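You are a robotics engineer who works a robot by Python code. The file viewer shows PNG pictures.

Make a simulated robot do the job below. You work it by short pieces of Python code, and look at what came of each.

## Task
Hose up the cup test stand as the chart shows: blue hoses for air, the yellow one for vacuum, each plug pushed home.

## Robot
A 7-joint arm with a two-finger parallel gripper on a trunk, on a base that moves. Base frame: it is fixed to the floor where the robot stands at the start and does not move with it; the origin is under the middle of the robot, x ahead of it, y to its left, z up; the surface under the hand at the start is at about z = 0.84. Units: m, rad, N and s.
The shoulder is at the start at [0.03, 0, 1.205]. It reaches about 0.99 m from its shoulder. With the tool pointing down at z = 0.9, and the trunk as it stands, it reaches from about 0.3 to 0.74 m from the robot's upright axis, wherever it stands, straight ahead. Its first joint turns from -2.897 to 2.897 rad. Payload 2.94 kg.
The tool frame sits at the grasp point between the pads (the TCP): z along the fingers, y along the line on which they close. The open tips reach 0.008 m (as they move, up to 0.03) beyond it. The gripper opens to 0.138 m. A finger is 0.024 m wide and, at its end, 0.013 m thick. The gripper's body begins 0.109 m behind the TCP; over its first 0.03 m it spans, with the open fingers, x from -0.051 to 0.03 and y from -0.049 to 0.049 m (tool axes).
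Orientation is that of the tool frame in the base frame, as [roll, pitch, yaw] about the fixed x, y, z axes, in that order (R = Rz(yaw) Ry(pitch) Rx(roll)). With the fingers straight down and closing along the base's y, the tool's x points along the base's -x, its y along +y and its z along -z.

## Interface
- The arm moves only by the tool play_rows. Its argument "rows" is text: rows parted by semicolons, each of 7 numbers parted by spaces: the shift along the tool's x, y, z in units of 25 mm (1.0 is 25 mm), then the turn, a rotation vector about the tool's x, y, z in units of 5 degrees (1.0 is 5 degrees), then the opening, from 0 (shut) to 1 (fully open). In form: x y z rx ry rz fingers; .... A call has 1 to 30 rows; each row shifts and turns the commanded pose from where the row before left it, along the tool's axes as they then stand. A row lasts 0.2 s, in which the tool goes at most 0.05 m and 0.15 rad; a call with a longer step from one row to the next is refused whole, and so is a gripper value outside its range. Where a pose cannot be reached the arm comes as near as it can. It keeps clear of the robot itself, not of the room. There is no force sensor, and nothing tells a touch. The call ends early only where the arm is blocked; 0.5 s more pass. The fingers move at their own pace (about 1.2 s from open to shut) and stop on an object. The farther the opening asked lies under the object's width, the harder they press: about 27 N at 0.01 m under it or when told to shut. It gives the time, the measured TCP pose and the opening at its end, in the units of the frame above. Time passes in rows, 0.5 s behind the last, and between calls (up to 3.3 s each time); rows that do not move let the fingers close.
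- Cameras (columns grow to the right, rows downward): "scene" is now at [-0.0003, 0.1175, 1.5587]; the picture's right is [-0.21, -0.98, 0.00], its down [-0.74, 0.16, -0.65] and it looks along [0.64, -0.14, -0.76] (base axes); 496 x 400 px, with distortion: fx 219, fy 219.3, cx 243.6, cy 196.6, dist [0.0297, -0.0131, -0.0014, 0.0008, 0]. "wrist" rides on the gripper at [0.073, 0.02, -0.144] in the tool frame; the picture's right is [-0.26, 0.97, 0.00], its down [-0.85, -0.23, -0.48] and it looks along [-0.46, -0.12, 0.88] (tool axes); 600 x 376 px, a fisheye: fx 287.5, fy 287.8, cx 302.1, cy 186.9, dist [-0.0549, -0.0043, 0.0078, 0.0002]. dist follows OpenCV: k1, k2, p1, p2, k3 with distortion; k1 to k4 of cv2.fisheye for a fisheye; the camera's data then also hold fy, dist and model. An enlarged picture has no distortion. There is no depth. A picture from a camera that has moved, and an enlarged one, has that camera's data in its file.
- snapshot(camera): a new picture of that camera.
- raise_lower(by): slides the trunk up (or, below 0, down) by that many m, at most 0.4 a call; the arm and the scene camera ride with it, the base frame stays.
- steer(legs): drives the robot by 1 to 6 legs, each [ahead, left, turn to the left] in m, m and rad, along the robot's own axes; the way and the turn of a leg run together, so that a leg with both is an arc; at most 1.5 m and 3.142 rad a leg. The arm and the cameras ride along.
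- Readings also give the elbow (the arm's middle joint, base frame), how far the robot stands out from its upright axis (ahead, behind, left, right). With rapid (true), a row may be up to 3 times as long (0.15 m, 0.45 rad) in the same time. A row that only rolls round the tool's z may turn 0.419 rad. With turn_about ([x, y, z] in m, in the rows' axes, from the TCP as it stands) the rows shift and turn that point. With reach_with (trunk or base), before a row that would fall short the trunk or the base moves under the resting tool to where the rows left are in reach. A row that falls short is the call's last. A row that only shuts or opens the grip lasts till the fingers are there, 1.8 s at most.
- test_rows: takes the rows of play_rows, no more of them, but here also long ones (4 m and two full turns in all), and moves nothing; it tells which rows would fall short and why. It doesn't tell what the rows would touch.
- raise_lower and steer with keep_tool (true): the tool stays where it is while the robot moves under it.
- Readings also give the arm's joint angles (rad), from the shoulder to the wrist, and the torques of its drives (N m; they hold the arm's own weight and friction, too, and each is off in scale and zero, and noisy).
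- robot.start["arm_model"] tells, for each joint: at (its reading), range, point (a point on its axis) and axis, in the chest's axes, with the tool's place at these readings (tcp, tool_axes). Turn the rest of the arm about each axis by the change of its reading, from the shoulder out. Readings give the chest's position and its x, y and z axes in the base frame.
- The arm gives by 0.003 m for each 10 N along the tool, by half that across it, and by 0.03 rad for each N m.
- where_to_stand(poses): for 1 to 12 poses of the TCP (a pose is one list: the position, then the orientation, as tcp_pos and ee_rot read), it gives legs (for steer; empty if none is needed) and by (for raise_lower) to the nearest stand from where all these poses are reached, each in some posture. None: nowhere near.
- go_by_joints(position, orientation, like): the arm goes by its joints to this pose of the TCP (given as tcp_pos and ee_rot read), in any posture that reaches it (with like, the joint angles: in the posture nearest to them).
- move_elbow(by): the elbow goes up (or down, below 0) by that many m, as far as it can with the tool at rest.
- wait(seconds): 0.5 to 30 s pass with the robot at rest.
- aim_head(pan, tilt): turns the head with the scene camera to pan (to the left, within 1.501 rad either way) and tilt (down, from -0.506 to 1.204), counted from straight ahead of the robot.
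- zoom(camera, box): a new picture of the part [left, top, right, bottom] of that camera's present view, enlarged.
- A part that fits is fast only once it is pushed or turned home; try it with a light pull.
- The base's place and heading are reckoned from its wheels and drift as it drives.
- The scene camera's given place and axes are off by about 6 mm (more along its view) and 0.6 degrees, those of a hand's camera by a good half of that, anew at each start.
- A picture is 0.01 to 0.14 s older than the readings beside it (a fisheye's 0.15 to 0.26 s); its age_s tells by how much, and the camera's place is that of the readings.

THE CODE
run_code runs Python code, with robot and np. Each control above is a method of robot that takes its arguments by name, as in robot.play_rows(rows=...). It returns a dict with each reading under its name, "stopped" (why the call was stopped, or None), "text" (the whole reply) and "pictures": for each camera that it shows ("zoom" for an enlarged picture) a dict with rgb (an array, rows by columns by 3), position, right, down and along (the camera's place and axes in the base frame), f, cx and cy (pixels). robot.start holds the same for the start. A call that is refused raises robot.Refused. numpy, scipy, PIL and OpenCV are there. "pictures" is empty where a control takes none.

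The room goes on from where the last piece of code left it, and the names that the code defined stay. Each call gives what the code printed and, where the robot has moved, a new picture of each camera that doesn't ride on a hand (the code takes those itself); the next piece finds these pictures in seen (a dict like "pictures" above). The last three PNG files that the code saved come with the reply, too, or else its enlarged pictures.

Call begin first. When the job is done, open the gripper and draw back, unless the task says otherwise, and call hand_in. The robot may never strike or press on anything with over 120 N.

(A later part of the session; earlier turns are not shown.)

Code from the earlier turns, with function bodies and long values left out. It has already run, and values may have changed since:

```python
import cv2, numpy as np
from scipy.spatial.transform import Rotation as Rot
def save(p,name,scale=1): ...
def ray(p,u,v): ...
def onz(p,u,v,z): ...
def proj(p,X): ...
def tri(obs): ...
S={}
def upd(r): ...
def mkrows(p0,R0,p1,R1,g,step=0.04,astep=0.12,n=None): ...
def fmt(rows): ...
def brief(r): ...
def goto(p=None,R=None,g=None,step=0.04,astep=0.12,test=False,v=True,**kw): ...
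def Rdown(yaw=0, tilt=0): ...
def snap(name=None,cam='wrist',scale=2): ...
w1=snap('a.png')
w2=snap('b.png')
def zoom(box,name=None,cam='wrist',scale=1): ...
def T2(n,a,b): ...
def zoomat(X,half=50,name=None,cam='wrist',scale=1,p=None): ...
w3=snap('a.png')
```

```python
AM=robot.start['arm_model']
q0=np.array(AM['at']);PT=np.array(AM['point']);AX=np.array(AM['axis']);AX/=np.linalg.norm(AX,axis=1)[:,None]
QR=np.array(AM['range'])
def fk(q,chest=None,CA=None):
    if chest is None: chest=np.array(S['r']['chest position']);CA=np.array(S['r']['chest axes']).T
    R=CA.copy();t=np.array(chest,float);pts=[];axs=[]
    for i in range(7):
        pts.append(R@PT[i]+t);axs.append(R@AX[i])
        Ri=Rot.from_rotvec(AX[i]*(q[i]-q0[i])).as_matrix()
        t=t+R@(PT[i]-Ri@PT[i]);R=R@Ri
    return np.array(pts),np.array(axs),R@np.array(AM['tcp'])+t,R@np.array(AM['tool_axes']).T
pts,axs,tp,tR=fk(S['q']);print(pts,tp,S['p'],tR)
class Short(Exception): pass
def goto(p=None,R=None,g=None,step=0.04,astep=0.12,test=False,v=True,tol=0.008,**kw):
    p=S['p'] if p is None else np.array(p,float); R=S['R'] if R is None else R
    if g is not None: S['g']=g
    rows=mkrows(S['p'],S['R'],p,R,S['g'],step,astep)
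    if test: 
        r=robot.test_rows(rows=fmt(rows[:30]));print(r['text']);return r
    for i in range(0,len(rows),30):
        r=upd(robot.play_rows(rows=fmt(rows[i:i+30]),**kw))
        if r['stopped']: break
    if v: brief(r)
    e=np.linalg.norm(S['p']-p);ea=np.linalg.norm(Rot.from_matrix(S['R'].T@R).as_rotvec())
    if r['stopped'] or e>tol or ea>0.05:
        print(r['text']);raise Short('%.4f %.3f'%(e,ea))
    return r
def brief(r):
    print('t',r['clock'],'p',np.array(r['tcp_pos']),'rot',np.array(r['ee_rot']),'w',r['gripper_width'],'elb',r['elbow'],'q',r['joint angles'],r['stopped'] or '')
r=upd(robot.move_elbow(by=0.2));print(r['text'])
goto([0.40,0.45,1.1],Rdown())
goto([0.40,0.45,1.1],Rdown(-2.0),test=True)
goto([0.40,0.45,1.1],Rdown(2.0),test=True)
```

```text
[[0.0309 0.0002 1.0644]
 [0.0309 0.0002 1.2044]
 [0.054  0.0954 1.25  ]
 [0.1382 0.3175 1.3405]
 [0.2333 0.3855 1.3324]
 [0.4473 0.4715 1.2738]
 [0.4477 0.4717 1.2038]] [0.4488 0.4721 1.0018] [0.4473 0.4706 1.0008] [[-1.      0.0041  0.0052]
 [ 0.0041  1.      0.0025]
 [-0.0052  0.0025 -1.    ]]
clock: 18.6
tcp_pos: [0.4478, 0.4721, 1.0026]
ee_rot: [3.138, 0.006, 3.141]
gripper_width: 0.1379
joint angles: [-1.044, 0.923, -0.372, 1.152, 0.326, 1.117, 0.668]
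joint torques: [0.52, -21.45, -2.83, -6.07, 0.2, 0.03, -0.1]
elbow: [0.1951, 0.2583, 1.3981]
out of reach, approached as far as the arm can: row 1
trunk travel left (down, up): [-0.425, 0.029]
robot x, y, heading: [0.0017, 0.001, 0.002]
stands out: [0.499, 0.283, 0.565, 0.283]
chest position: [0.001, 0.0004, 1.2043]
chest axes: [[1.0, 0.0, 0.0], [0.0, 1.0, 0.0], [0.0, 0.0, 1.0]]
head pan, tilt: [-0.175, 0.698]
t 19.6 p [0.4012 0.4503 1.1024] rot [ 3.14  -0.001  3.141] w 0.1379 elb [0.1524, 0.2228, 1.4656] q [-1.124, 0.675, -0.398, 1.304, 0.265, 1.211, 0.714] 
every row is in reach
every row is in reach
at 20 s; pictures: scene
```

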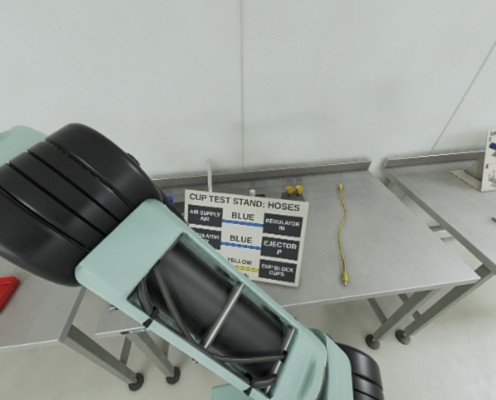

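```python
PL=np.array([0.395,0.487,0.848])
cal=[]
def grab(tag,X,half=45):
    p=snap(); z=zoomat(X,half,p=p); 
    d=dict(tag=tag,w=p,z=z,p=S['p'].copy(),R=S['R'].copy()); cal.append(d); return d
grab('y0',PL)
goto([0.38,0.45,1.08],Rdown(-1.0));grab('y-1',PL)
goto([0.36,0.45,1.08],Rdown(-2.0));d=grab('y-2',PL)
save(d['w'],'a.png',2)
save(np.hstack([c['z']['rgb'] for c in cal]),'b.png')
```

```text
t 21.8 p [0.3801 0.4492 1.0755] rot [-3.137  0.     2.138] w 0.1379 elb [0.1214, 0.2383, 1.4596] q [-1.276, 0.709, -0.583, 1.393, 0.401, 1.162, 1.648] 
t 24.3 p [0.3594 0.4491 1.0805] rot [-3.138 -0.001  1.146] w 0.1379 elb [0.0864, 0.2535, 1.4566] q [-1.45, 0.737, -0.812, 1.45, 0.555, 1.192, 2.559]
at 24 s; pictures: scene, a.png, b.png
```

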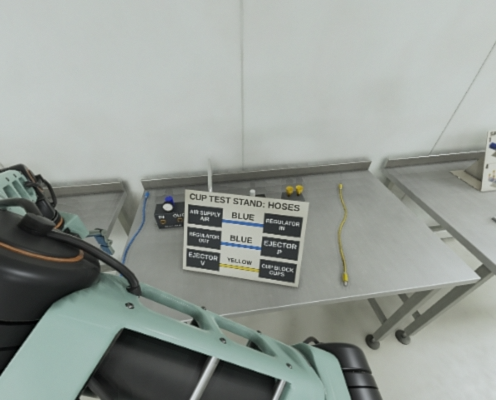

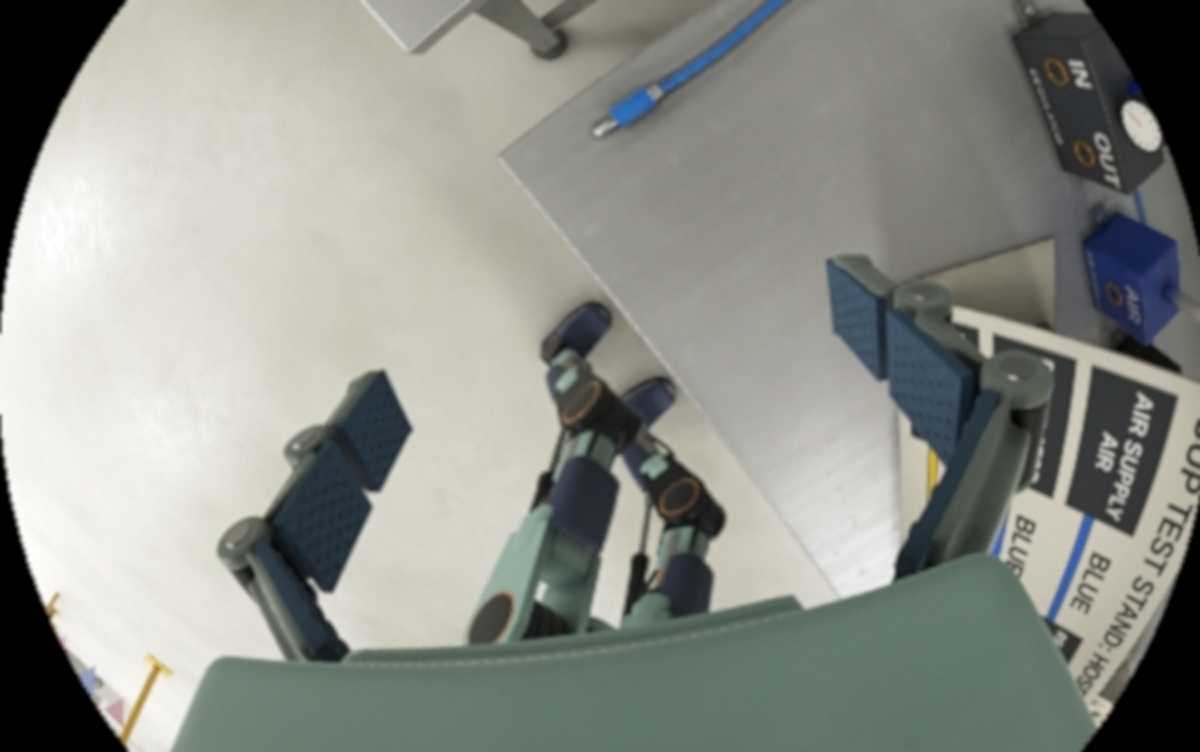

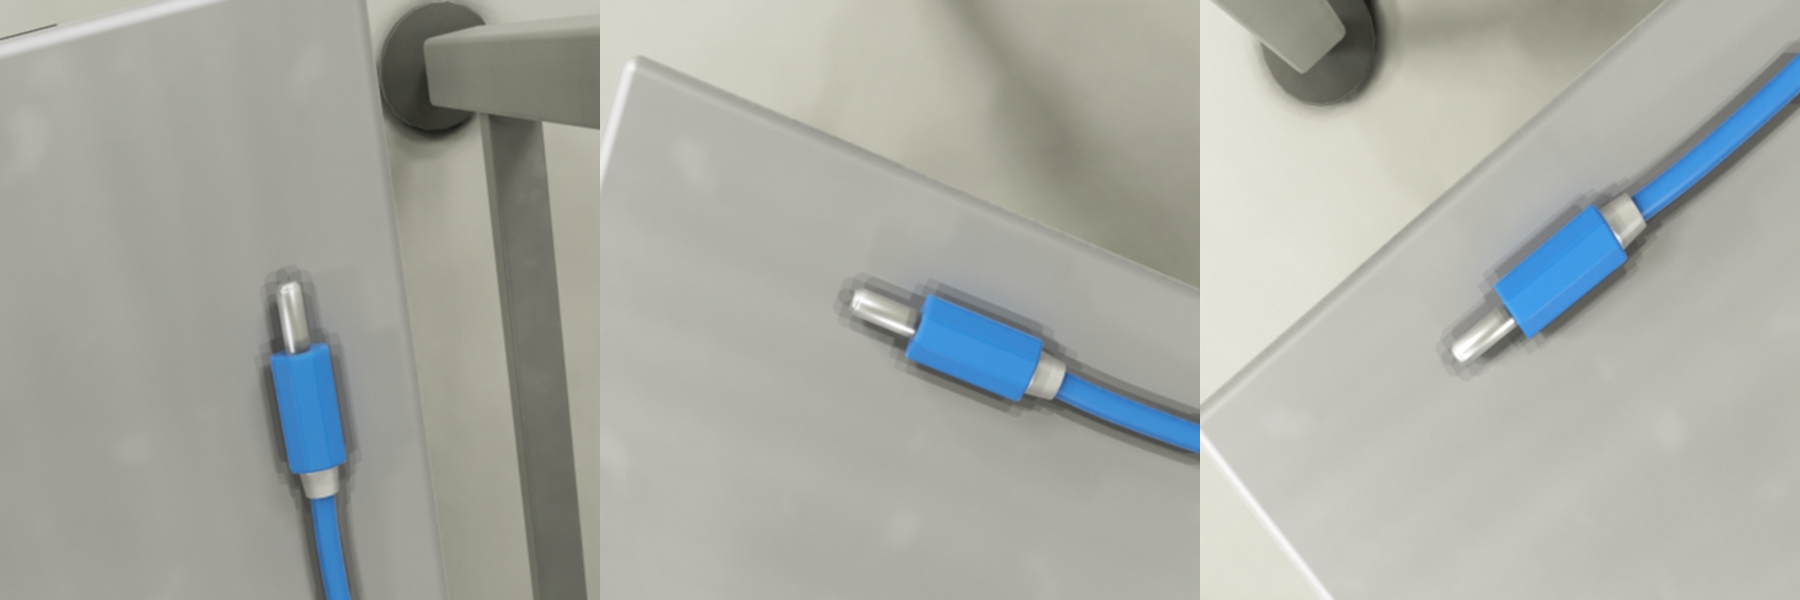

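```python
goto([0.36,0.45,1.10],Rdown(-2.0,0.6));d=grab('y-2t',PL)
save(d['w'],'a.png',2)
wa=d['w']
goto([0.33,0.33,1.16],Rdown(-2.0,0.7));
wb=snap('b.png')
print(S['r']['text'])
```

```text
t 26.0 p [0.3604 0.4505 1.0977] rot [3.14  0.516 1.146] w 0.1379 elb [0.1934, 0.2983, 1.322] q [-1.126, 1.162, -0.583, 0.536, 0.365, 2.012, 2.803] 
clock: 26.0
tcp_pos: [0.3604, 0.4505, 1.0977]
ee_rot: [3.14, 0.516, 1.146]
gripper_width: 0.1379
joint angles: [-1.126, 1.162, -0.583, 0.536, 0.365, 2.012, 2.803]
joint torques: [0.32, -22.16, -2.67, -5.5, -0.05, 0.92, -0.01]
elbow: [0.1934, 0.2983, 1.322]
out of reach, approached as far as the arm can: row 6 (row 6: joint 6 at its end (1 is at the shoulder); short by 0.002 m and 0.087 rad)
joints allow a turn about the tool's z of: [0.175, -6.109]
trunk travel left (down, up): [-0.425, 0.029]
robot x, y, heading: [0.0017, 0.001, 0.002]
stands out: [0.471, 0.283, 0.634, 0.283]
chest position: [0.0014, -0.0004, 1.2065]
chest axes: [[1.0, 0.0, -0.0002], [0.0, 1.0, 0.0], [0.0002, 0.0, 1.0]]
head pan, tilt: [-0.175, 0.698]
Traceback (most recent call last):
  File "code11", line 2, in <module>
    goto([0.36,0.45,1.10],Rdown(-2.0,0.6));d=grab('y-2t',PL)
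    ~~~~^^^^^^^^^^^^^^^^^^^^^^^^^^^^^^^^^^
  File "code9", line 27, in goto
    print(r['text']);raise Short('%.4f %.3f'%(e,ea))
                     ^^^^^^^^^^^^^^^^^^^^^^^^^^^^^^^
Short: 0.0024 0.084
at 26 s; pictures: scene
```

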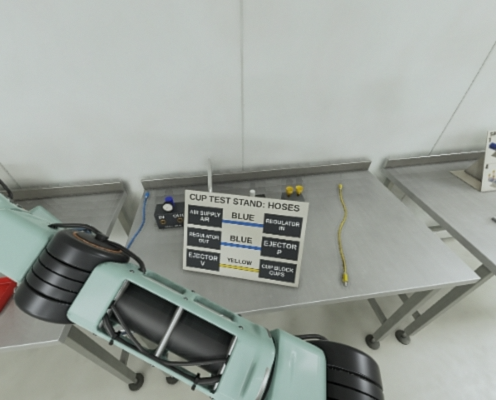

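```python
d=grab('y-2t',PL)
save(d['w'],'a.png',2)
wa=d['w']
goto([0.25,0.42,1.02],Rdown(-1.7,0.55));
wb=snap('b.png')
print(S['r']['text'])
```

```text
t 27.3 p [0.2498 0.4196 1.0208] rot [3.138 0.552 1.441] w 0.1379 elb [0.0785, 0.3024, 1.3976] q [-1.464, 0.932, -0.515, 1.271, 0.19, 1.541, 2.67] 
clock: 27.3
tcp_pos: [0.2498, 0.4196, 1.0208]
ee_rot: [3.138, 0.552, 1.441]
gripper_width: 0.1379
joint angles: [-1.464, 0.932, -0.515, 1.271, 0.19, 1.541, 2.67]
joint torques: [0.57, -19.63, -3.34, -5.16, -0.3, 0.94, -0.04]
elbow: [0.0785, 0.3024, 1.3976]
joints allow a turn about the tool's z of: [0.873, -6.283]
trunk travel left (down, up): [-0.425, 0.029]
robot x, y, heading: [0.0017, 0.001, 0.002]
stands out: [0.348, 0.283, 0.622, 0.283]
chest position: [0.0006, 0.0002, 1.2065]
chest axes: [[1.0, -0.0001, -0.0003], [0.0001, 1.0, 0.0], [0.0003, 0.0, 1.0]]
head pan, tilt: [-0.175, 0.698]
at 27 s; pictures: scene, a.png, b.png
```

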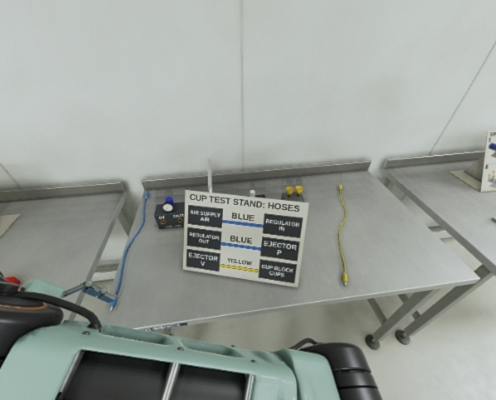

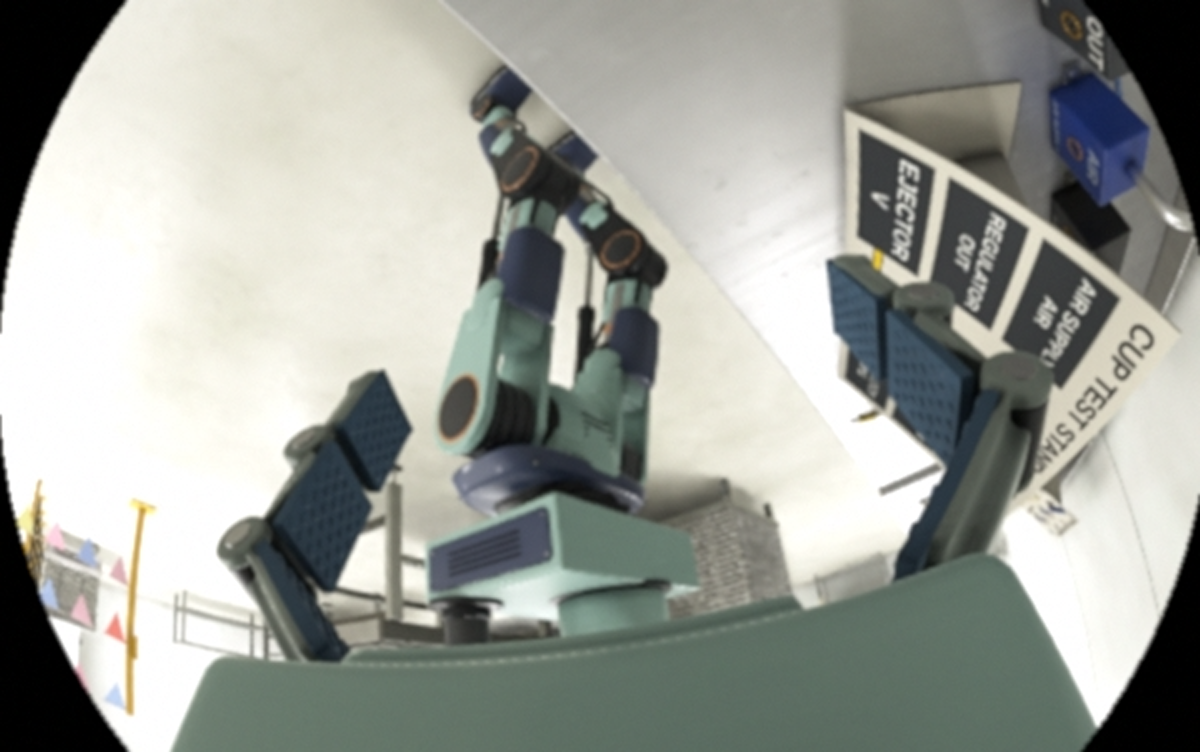

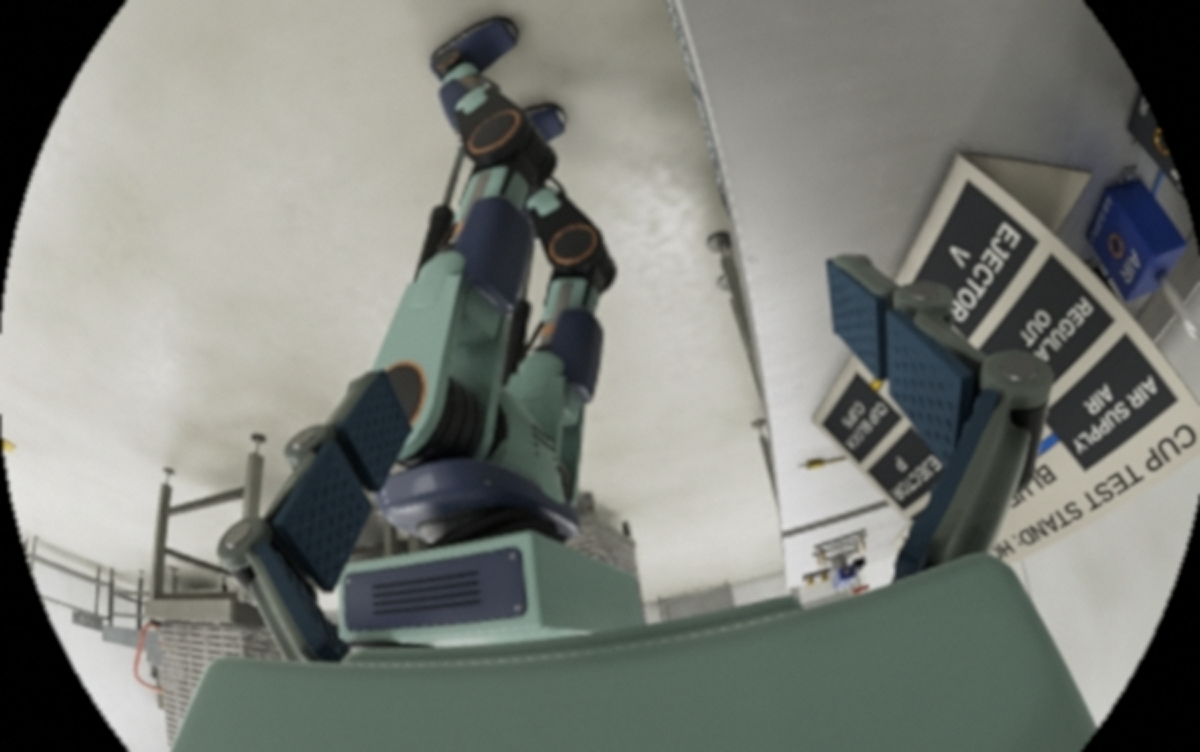

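```python
def T3(n,*obs,s=2):
    X,e=tri([(p,u/s,v/s) for p,u,v in obs]);print(n,X,np.round(e,4));return X
T3('box FLB',(wa,556,492),(wb,531,533))
T3('box FLT',(wa,557,563),(wb,541,628))
T3('box BLB',(wa,428,545),(wb,345,565))
T3('knee L',(wa,519,168),(wb,493,133))
T3('knee R in',(wa,621,250),(wb,573,244))
T3('hip L',(wa,459,409),(wb,402,394))
T3('logo',(wa,598,432),(wb,548,441))
T3('chart base back L',(wa,1020,82),(wb,1091,172))
T3('chart BL',(wa,846,108),(wb,958,155))
T3('AIR',(wa,1075,149),(wb,1116,243))
print(robot.where_to_stand(poses=[[0.82,0.23,0.85,np.pi,0,np.pi/2],[0.69,0.135,0.88,np.pi,0,np.pi]])['text'])
```

```text
box FLB [0.1031 0.1682 0.9861] [0.0014 0.0014]
box FLT [0.1135 0.1907 1.0633] [0.0018 0.0018]
box BLB [-0.0908  0.1771  0.9909] [0.0024 0.0024]
knee L [0.0814 0.1645 0.4572] [0.0021 0.0021]
knee R in [ 0.0954 -0.0781  0.476 ] [0.001 0.001]
hip L [-0.0001  0.2008  0.8533] [0.0047 0.0047]
logo [0.0615 0.0201 0.8473] [0.0053 0.0053]
chart base back L [0.6699 0.2065 0.8469] [0.002 0.002]
chart BL [0.4957 0.2633 0.8422] [0.0005 0.0005]
AIR [0.7022 0.1418 0.8899] [0.0029 0.0029]
legs: [[0.3, 0.075, 0.0]]
by: -0.3
at 27 s; pictures: scene
```

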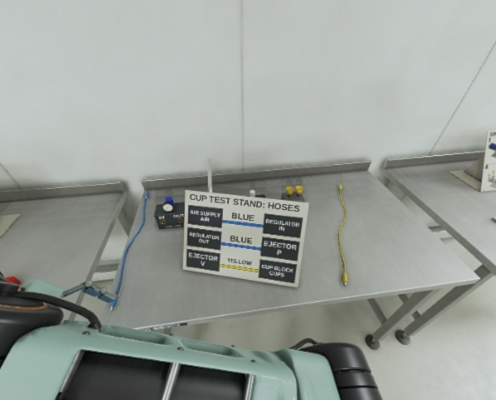

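```python
goto([0.33,0.42,1.15],Rdown(-0.8,0.0))
goto([0.35,0.38,1.22],Rdown(0,0.0))
t0=upd(robot.wait(seconds=0.5))['clock']
r=upd(robot.steer(legs=[[-0.06,0,0]]));print(r['clock']-t0,r['robot x, y, heading'],r['stopped']);t0=r['clock']
r=upd(robot.steer(legs=[[0.06,0,0]]));print(r['clock']-t0,r['robot x, y, heading'],r['stopped']);t0=r['clock']
print(r['text'])
```

```text
t 29.5 p [0.3312 0.4201 1.1488] rot [-3.14   0.003  2.339] w 0.1379 elb [0.1052, 0.1681, 1.5181] q [-1.208, 0.447, -0.353, 1.529, 0.159, 1.197, 1.634] 
t 31.4 p [0.3493 0.3808 1.2196] rot [ 3.135 -0.004  3.14 ] w 0.1379 elb [0.1132, 0.1211, 1.5351] q [-1.042, 0.328, -0.227, 1.475, 0.082, 1.344, 0.81] 
1.5 [-0.0611, -0.0002, -0.0] None
1.2000000000000028 [-0.0024, -0.0027, -0.0] None
clock: 34.6
tcp_pos: [0.3479, 0.3809, 1.2204]
ee_rot: [3.137, -0.005, 3.139]
gripper_width: 0.1379
joint angles: [-1.042, 0.33, -0.229, 1.473, 0.082, 1.346, 0.813]
joint torques: [0.32, -14.22, -0.92, -7.16, 0.19, 0.11, -0.06]
elbow: [0.1098, 0.1232, 1.5355]
trunk travel left (down, up): [-0.427, 0.027]
robot x, y, heading: [-0.0024, -0.0027, -0.0]
stands out: [0.401, 0.283, 0.472, 0.283]
chest position: [-0.0001, 0.0006, 1.2071]
chest axes: [[1.0, 0.0021, -0.0003], [-0.0021, 1.0, 0.0], [0.0003, 0.0, 1.0]]
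head pan, tilt: [-0.175, 0.698]
at 35 s; pictures: scene
```

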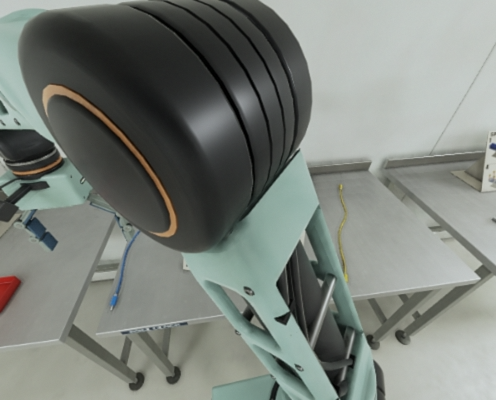

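```python
def step(a,l=0,t=0,**kw):
    t0=upd(robot.wait(seconds=0.5))['clock']
    r=upd(robot.steer(legs=[[a,l,t]],**kw));print('dt %.1f'%(r['clock']-t0),r['robot x, y, heading'],r['stopped']);return r['clock']-t0
step(0,0.08)
for i in range(3):
    if step(0.04)>2.0: break
print(S['r']['text'])
```

```text
dt 1.7 [-0.0008, 0.0799, 0.008] None
dt 1.1 [0.0387, 0.0813, 0.006] None
dt 1.1 [0.0755, 0.0769, 0.004] None
dt 1.2 [0.1178, 0.0796, 0.001] None
clock: 41.7
tcp_pos: [0.4658, 0.4625, 1.2214]
ee_rot: [3.136, -0.005, -3.141]
gripper_width: 0.1379
joint angles: [-1.042, 0.33, -0.229, 1.473, 0.082, 1.346, 0.813]
joint torques: [0.3, -14.23, -0.66, -6.98, 0.2, 0.12, -0.08]
elbow: [0.2297, 0.2046, 1.5375]
trunk travel left (down, up): [-0.427, 0.027]
robot x, y, heading: [0.1178, 0.0796, 0.001]
stands out: [0.401, 0.283, 0.472, 0.283]
chest position: [0.1179, 0.0809, 1.2062]
chest axes: [[1.0, 0.0049, -0.0004], [-0.0049, 1.0, 0.0], [0.0004, 0.0, 1.0]]
head pan, tilt: [-0.175, 0.698]
at 42 s; pictures: scene
```

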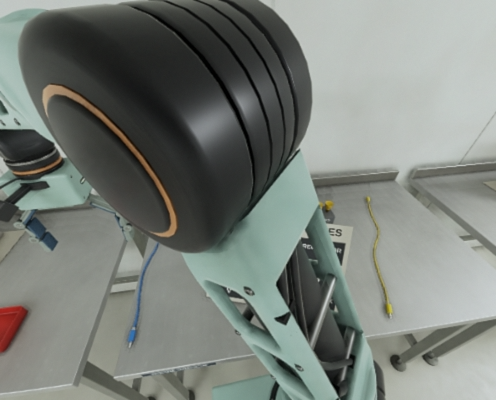

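```python
goto([0.55,0.40,1.05],Rdown(),g=0.14)
goto([0.62,0.37,0.92],Rdown())
w=snap('a.png')
zoomat([0.715,0.354,0.882],30,'b.png',p=w,scale=1.5)
zs=zoomat(S['p']+[0,0,0.12],70,'c.png',cam='scene',scale=2)
```

```text
t 43.3 p [0.5479 0.3993 1.0495] rot [-3.139 -0.002 -3.141] w 0.0193 elb [0.2942, 0.2365, 1.4989] q [-0.838, 0.534, -0.225, 1.682, 0.141, 0.944, 0.564] 
t 44.5 p [0.6227 0.3708 0.9189] rot [ 3.14   0.001 -3.141] w 0.0193 elb [0.3807, 0.2571, 1.4196] q [-0.665, 0.846, -0.178, 1.546, 0.192, 0.764, 0.412]
at 44 s; pictures: scene, a.png, b.png, c.png
```

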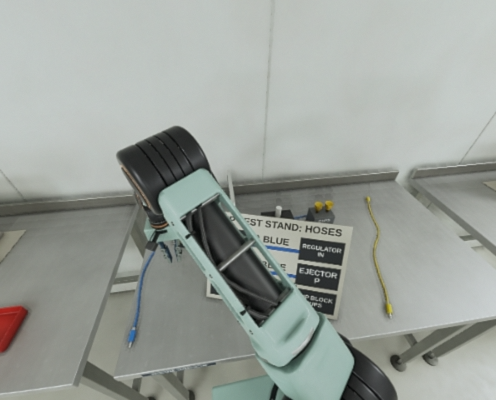

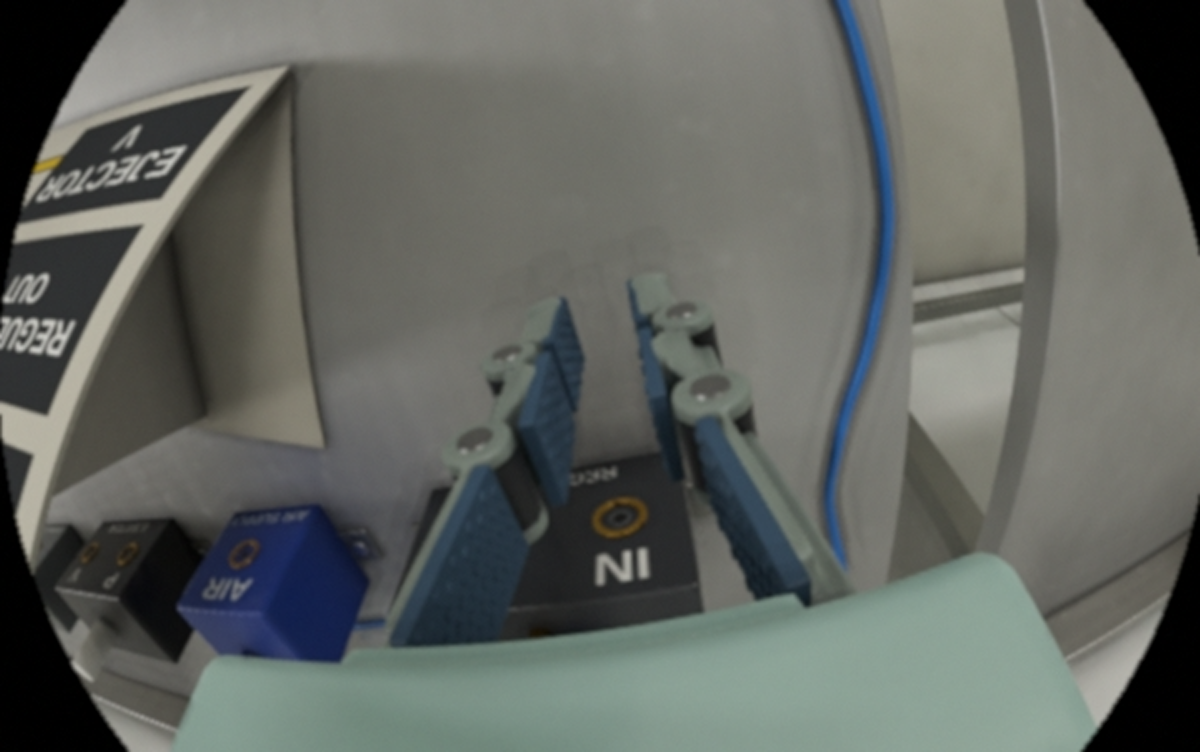

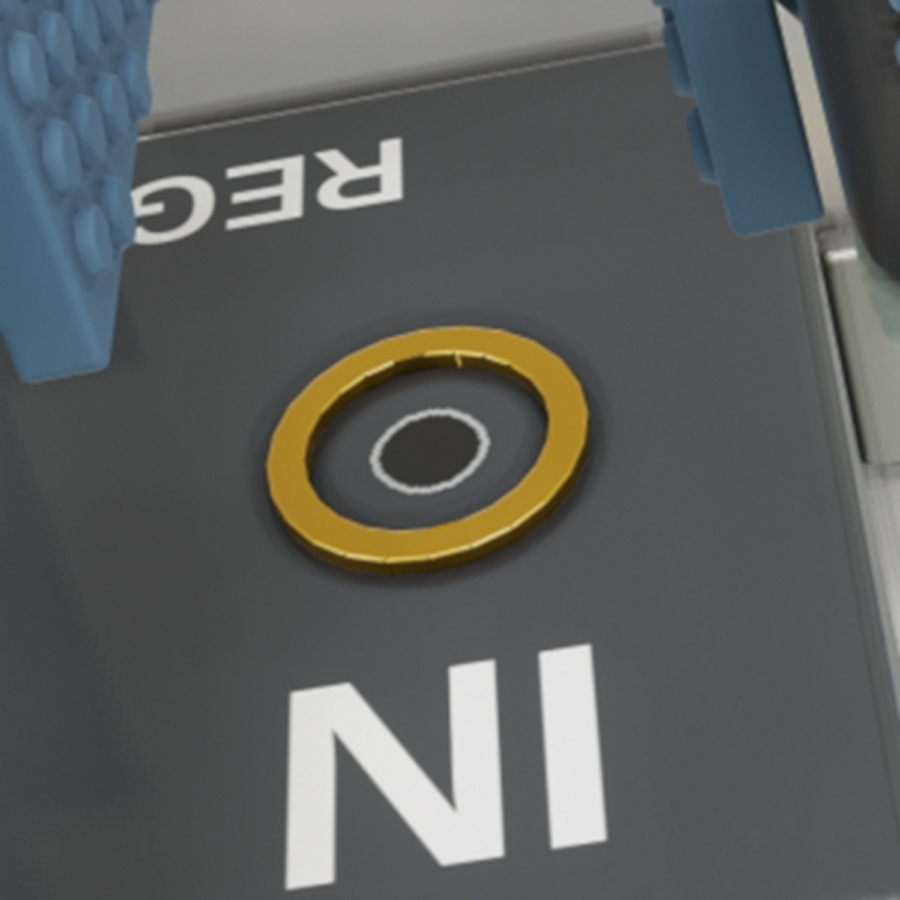

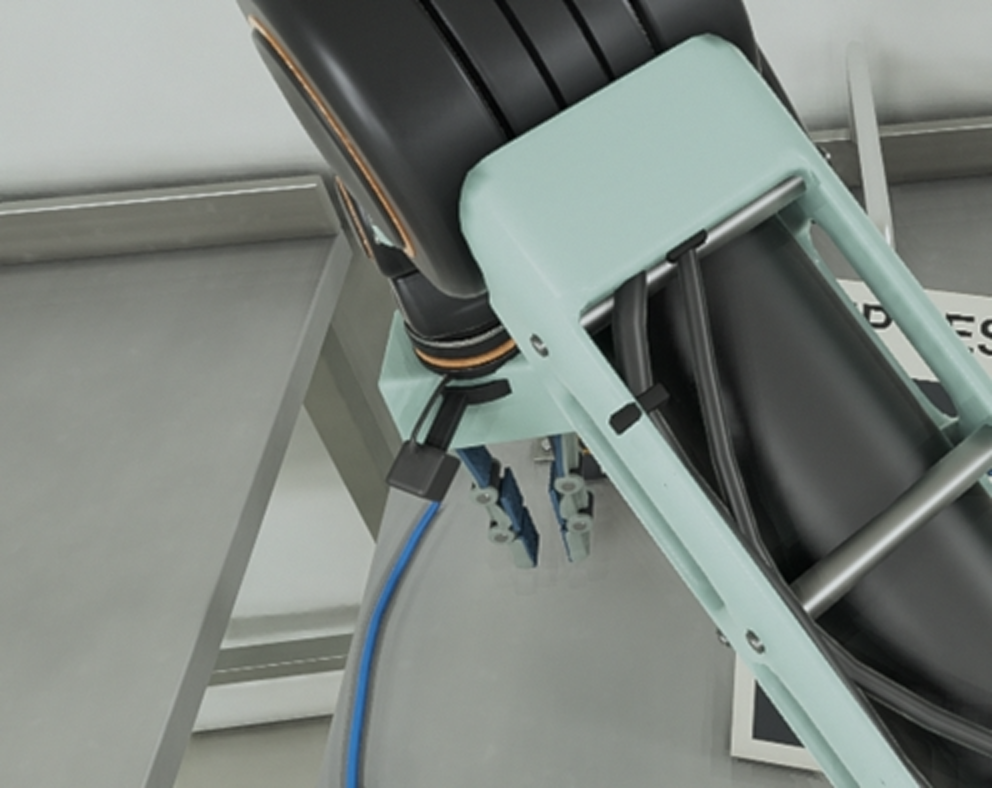

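```python
def box(c,h,R=np.eye(3)): return (np.array(c,float),np.array(h,float),R)
def sdbox(P,b):
    c,h,R=b;d=np.abs((P-c)@R)-h
    return np.linalg.norm(np.maximum(d,0),axis=1)+np.minimum(d.max(1),0)
def mkchart(TL,TR,BL):
    a=TL-TR;La=np.linalg.norm(a);a/=La;u=TL-BL;u-=a*(u@a);Lu=np.linalg.norm(u);u/=Lu;n=np.cross(a,u)
    return box((TL+TR)/2-u*Lu/2+n*0.002,[La/2,Lu/2,0.004],np.stack([a,u,n],1))
OB=dict(chart=mkchart(np.array([0.632,0.218,1.103]),np.array([0.489,-0.174,1.103]),np.array([0.494,0.266,0.842])),
 table=box([0.68,-0.1,0.8],[0.38,0.62,0.04]),
 reg=box([0.745,0.316,0.88],[0.033,0.068,0.042]),gauge=box([0.75,0.316,0.94],[0.03,0.024,0.03]),
 air=box([0.74,0.135,0.88],[0.035,0.04,0.042]),pipe=box([0.745,0.135,0.96],[0.012,0.012,0.055]),pipe2=box([0.88,0.132,1.003],[0.14,0.012,0.012]),
 ej=box([0.733,-0.043,0.88],[0.035,0.065,0.042]),sil=box([0.733,-0.043,0.94],[0.012,0.012,0.025]),
 cup=box([0.722,-0.232,0.88],[0.033,0.045,0.042]),cups=box([0.722,-0.233,0.945],[0.018,0.042,0.028]))
def grid(x,y,z,s=0.012):
    f=lambda a:np.linspace(a[0],a[1],max(2,int(abs(a[1]-a[0])/s)+1))
    return np.array(np.meshgrid(f(x),f(y),f(z))).reshape(3,-1).T
def handpts(w):
    tip=0.03 if w<0.06 else 0.02
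    F=[]
    for s in(1,-1):
        F.append(grid((-.012,.012),(s*w/2,s*(w/2+.013)),(0,tip)))
        F.append(grid((-.014,.014),(s*w/2,s*(w/2+.026)),(-0.05,0)))
        F.append(grid((-.014,.014),(s*w/2,s*max(w/2+.026,0.049)),(-0.109,-0.05)))
    return dict(fing=(np.vstack(F),0),body=(grid((-.051,.03),(-.052,.052),(-.17,-.109)),0),
      cam=(np.array([[0.079,0.0215,-0.156]]),0.026),wr=(np.array([[0,0,z] for z in np.arange(-.272,-.16,.012)]),0.043))
def clear(p,R,q=None,w=None,skip=()):
    w=S['w'] if w is None else w
    parts={k:(P@R.T+p,r) for k,(P,r) in handpts(w).items()}
    if q is not None:
        pts,axs,_,_=fk(q)
        parts['j6']=(pts[5]+np.outer(np.linspace(-.025,.025,5),axs[5]),0.043)
        parts['fore']=(np.vstack([np.linspace(pts[4],pts[5],20),np.linspace(pts[3],pts[4],8)]),0.055)
    out=[]
    for k,(P,r) in parts.items():
        for o,b in OB.items():
            if (k,o) in skip: continue
            out.append((round(float(sdbox(P,b).min()-r),4),k,o))
    return sorted(out)
def ik(p,R,q=None,up=0.3):
    q=(S['q'] if q is None else q).copy()
    for it in range(40):
        pts,axs,tp,tR=fk(q)
        J=np.vstack([np.cross(axs,tp-pts).T,axs.T]);e=np.r_[p-tp,Rot.from_matrix(R@tR.T).as_rotvec()]
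        dq=J.T@np.linalg.solve(J@J.T+1e-4*np.eye(6),e)
        q=np.clip(q+dq*min(1,0.3/np.abs(dq).max()),QR[:,0],QR[:,1])
        if np.linalg.norm(e)<1e-4: break
    return q,np.linalg.norm(e)
def pathclear(p1,R1,p0=None,R0=None,q=None,w=None,skip=(),n=None):
    p0=S['p'] if p0 is None else p0;R0=S['R'] if R0 is None else R0;q=S['q'] if q is None else q;p1=np.array(p1,float)
    rv=Rot.from_matrix(R0.T@R1).as_rotvec()
    n=n or int(max(np.linalg.norm(p1-p0)/0.01,np.linalg.norm(rv)/0.08))+2;best={};emax=0
    for t in np.linspace(0,1,n):
        p=p0+(p1-p0)*t;R=R0@Rot.from_rotvec(rv*t).as_matrix();q,e=ik(p,R,q);emax=max(emax,e)
        for d,k,o in clear(p,R,q,w,skip)[:6]:
            if (k,o) not in best or d<best[k,o][0]: best[k,o]=(d,k,o,round(float(t),2))
    return sorted(best.values()),q,emax
def go(p=None,R=None,g=None,m=0.012,skip=(),**kw):
    p=S['p'] if p is None else np.array(p,float); R=S['R'] if R is None else R
    w=S['w'] if g is None else max(S['w'],g*0.138)
    c,q,e=pathclear(p,R,w=w,skip=skip)
    if c[0][0]<m or e>0.005: print(c[:4],e,q);raise Short('clearance')
    return goto(p,R,g,**kw)
def findring(z,X=None,dbg=None):
    im=z['rgb'].astype(float);H,W=im.shape[:2]
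    br=((im[...,0]-im[...,2]>45)&(im[...,0]>=im[...,1]+8)).astype(np.uint8)
    br=cv2.morphologyEx(br,cv2.MORPH_CLOSE,np.ones((7,7),np.uint8))
    n,lab,st,ce=cv2.connectedComponentsWithStats(br)
    c0=np.array([W/2,H/2]) if X is None else proj(z,X)[0]
    cand=[i for i in range(1,n) if st[i,4]>150]
    if not cand: return None
    i=min(cand,key=lambda i:np.linalg.norm(ce[i]-c0))
    P=np.argwhere(lab==i)[:,::-1].astype(np.float32);el=cv2.fitEllipse(cv2.convexHull(P))
    m=np.zeros((H,W),np.uint8);cv2.ellipse(m,(el[0],(el[1][0]*.55,el[1][1]*.55),el[2]),1,-1)
    m[cv2.dilate(br,np.ones((3,3),np.uint8))>0]=0
    g=im[...,:2].mean(2);v=g[m>0]
    if len(v)<30: return None
    lo=np.percentile(v,50);hi=np.percentile(v,99)
    Q=np.argwhere((m>0)&(g>(lo+hi)/2))[:,::-1].astype(np.float32)
    if len(Q)<10: return None
    e2=cv2.fitEllipseDirect(Q)
    o=z['rgb'].copy();cv2.ellipse(o,e2,(255,0,0),1);cv2.circle(o,(int(round(e2[0][0])),int(round(e2[0][1]))),2,(0,255,0),-1)
    x,y=map(int,e2[0]);s=int(max(el[1])*.6);o=cv2.copyMakeBorder(o,s,s,s,s,0)[y:y+2*s,x:x+2*s]
    return dict(c=np.array(e2[0]),el=e2,crop=cv2.resize(o,(200,200)))
PORT=dict(IN=np.array([0.715,0.354,0.882]),OUT=np.array([0.712,0.281,0.882]),AIR=np.array([0.705,0.14,0.882]),P=np.array([0.70,-0.007,0.882]),V=np.array([0.698,-0.08,0.882]),CUPS=np.array([0.69,-0.232,0.882]))
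OBS=[]
def look(names,half=40):
    w=snap()
    for n in names:
        u,v=proj(w,PORT[n])[0]
        if not(45<u<555 and 30<v<315): continue
        z=zoomat(PORT[n],half,p=w);f=findring(z,PORT[n])
        if f: OBS.append(dict(n=n,z=z,uv=f['c'],el=f['el'],crop=f['crop'],p=S['p'].copy(),R=S['R'].copy()))
    return w
def sheet(L,name,k=8):
    ims=[]
    for i,o in L:
        c=o['crop'].copy();cv2.putText(c,'%d %s'%(i,o['n']),(3,15),0,0.5,(255,255,255),1);ims.append(c)
    while len(ims)%k: ims.append(np.zeros((200,200,3),np.uint8))
    save(np.vstack([np.hstack(ims[i:i+k]) for i in range(0,len(ims),k)]),name)
print(clear(S['p'],S['R'],S['q'])[:4])
look(['IN','OUT','AIR'])
go([0.62,0.37,0.98],Rdown(),g=0.8,v=False);look(['IN','OUT','AIR'])
for p_,R_ in [([0.62,0.39,0.96],Rdown(0,0.4)),([0.58,0.42,1.0],Rdown(-0.5,0.5)),([0.64,0.44,0.98],Rdown(-0.9,0.3)),([0.63,0.42,1.02],Rdown(0,0.2)),([0.66,0.42,1.04],Rdown(0.6,0.0))]:
    go(p_,R_);look(['IN','OUT','AIR'])
sheet(list(enumerate(OBS)),'a.png')
```

```text
[(0.0489, 'fing', 'table'), (0.0742, 'body', 'gauge'), (0.0753, 'fing', 'reg'), (0.0833, 'fing', 'gauge')]
t 46.8 p [0.6196 0.3892 0.9607] rot [-3.138  0.403  3.141] w 0.1104 elb [0.2868, 0.2963, 1.4641] q [-1.051, 0.698, -0.45, 1.864, 0.04, 0.326, 0.709] 
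t 48.2 p [0.581  0.4211 1.0003] rot [3.137 0.502 2.634] w 0.1104 elb [0.1985, 0.3593, 1.4313] q [-1.471, 0.834, -0.806, 1.723, 0.113, 0.674, 1.314] 
t 49.6 p [0.6379 0.4409 0.9793] rot [3.141 0.296 2.245] w 0.1104 elb [0.2974, 0.3623, 1.3781] q [-1.152, 1.005, -0.7, 1.281, 0.328, 1.026, 1.445] 
t 51.8 p [0.6316 0.4192 1.0183] rot [-3.136  0.202 -3.137] w 0.1104 elb [0.3052, 0.2832, 1.4613] q [-0.97, 0.702, -0.442, 1.564, 0.222, 0.778, 0.503] 
t 53.4 p [0.6599 0.419  1.0419] rot [ 3.134 -0.005 -2.546] w 0.1104 elb [0.3721, 0.2616, 1.4289] q [-0.7, 0.817, -0.218, 1.201, 0.182, 1.147, -0.119]
at 53 s; pictures: scene, a.png
```

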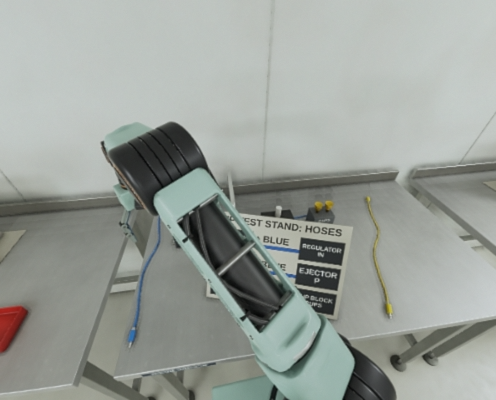

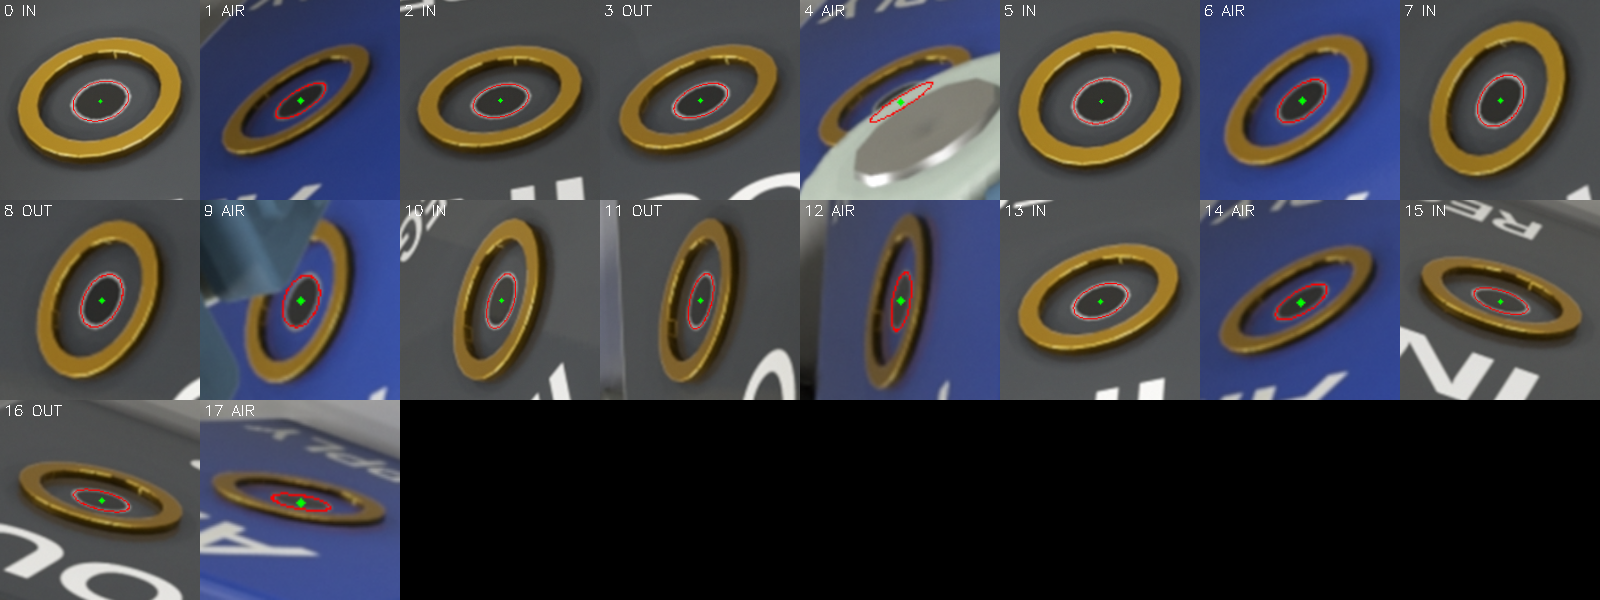

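```python
from scipy.optimize import least_squares
OBS=[o for i,o in enumerate(OBS) if i not in(4,9)]
CAL=np.zeros(6)
def corr(p,c=None):
    c=CAL if c is None else c
    M=np.stack([p['right'],p['down'],p['along']],1);U,_,Vt=np.linalg.svd(M);M=U@Vt
    M2=M@Rot.from_rotvec(c[3:]).as_matrix()
    d=dict(p);d['position']=np.array(p['position'])+M@c[:3];d['right'],d['down'],d['along']=M2.T
    return d
def bundle(OBS,fitcal=True):
    names=sorted({o['n'] for o in OBS})
    def res(x):
        c=x[:6] if fitcal else CAL;out=[]
        for o in OBS:
            X=x[6+3*names.index(o['n']):][:3];oo,d=ray(corr(o['z'],c),*o['uv'])
            v=X-oo;out+=list((v-d*(v@d))*1000/ (0.2+1.2*np.linalg.norm(v)))
        return np.r_[out,x[:3]/0.004,x[3:6]/0.007]
    s=least_squares(res,np.r_[CAL,np.concatenate([PORT[n] for n in names])],x_scale=0.001,loss='soft_l1',f_scale=2)
    sd=np.sqrt(np.diag(np.linalg.inv(s.jac.T@s.jac)))
    r=np.linalg.norm(s.fun[:-6].reshape(-1,3),axis=1)
    print('cal',s.x[:6],'sd',sd[:6]);print('res',np.round(r,1))
    for i,n in enumerate(names): print(n,s.x[6+3*i:9+3*i],sd[6+3*i:9+3*i])
    return s.x[:6],{n:s.x[6+3*i:9+3*i] for i,n in enumerate(names)}
_=bundle(OBS,False)
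c,P_=bundle(OBS)
```

```text
cal [0. 0. 0. 0. 0. 0.] sd [0.004 0.004 0.004 0.007 0.007 0.007]
res [1.1 0.9 2.9 2.1 2.2 1.3 1.3 0.8 0.1 1.5 1.  2.9 2.7 1.1 0.4 0.2]
AIR [0.7026 0.1399 0.8869] [0.0008 0.0015 0.0011]
IN [0.7119 0.3535 0.886 ] [0.0006 0.0004 0.0008]
OUT [0.709  0.2812 0.8849] [0.0007 0.0007 0.001 ]
cal [ 0.0028  0.0002 -0.0001 -0.0028 -0.0098  0.0056] sd [0.0015 0.0016 0.0016 0.0039 0.0046 0.0044]
res [1.3 0.1 2.3 1.3 1.7 1.2 1.4 0.4 0.1 1.3 0.7 2.8 2.3 0.7 0.7 0.3]
AIR [0.7006 0.14   0.8888] [0.0017 0.002  0.0019]
IN [0.7115 0.3535 0.8877] [0.0007 0.0009 0.0016]
OUT [0.7081 0.2812 0.8867] [0.001  0.0013 0.0019]
at 53 s; pictures: none, as the robot has not moved
```

```python
CAL=c;PORT.update(P_)
ALL=['IN','OUT','AIR','P','V','CUPS']
go([0.66,0.40,1.17],Rdown(0,0));
n0=len(OBS)
go([0.74,0.25,1.17],Rdown(0,0));wA=look(ALL);
go([0.72,0.05,1.17],Rdown(0,0));wB=look(ALL);save(wB,'b.png',2)
go([0.68,-0.12,1.17],Rdown(0,0));wC=look(ALL);save(wC,'c.png',2)
sheet(list(enumerate(OBS))[n0:],'a.png')
```

```text
t 54.8 p [0.6595 0.4012 1.1683] rot [3.139 0.007 3.139] w 0.1104 elb [0.3453, 0.2452, 1.4625] q [-0.744, 0.693, -0.353, 1.07, 0.223, 1.407, 0.438] 
t 56.3 p [0.7396 0.2516 1.1697] rot [-3.139  0.001  3.141] w 0.1104 elb [0.3953, 0.1934, 1.4464] q [-0.464, 0.75, -0.389, 0.972, 0.262, 1.463, 0.145] 
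t 58.0 p [0.7219 0.0497 1.1693] rot [-3.14   0.001 -3.141] w 0.1104 elb [0.3779, 0.1137, 1.4799] q [-0.206, 0.614, -0.445, 1.222, 0.258, 1.36, -0.22] 
t 59.4 p [ 0.6789 -0.122   1.1707] rot [ 3.137 -0.008 -3.138] w 0.1104 elb [0.3775, 0.0435, 1.4834] q [0.094, 0.604, -0.459, 1.234, 0.26, 1.37, -0.534]
at 59 s; pictures: scene, b.png, c.png, a.png
```

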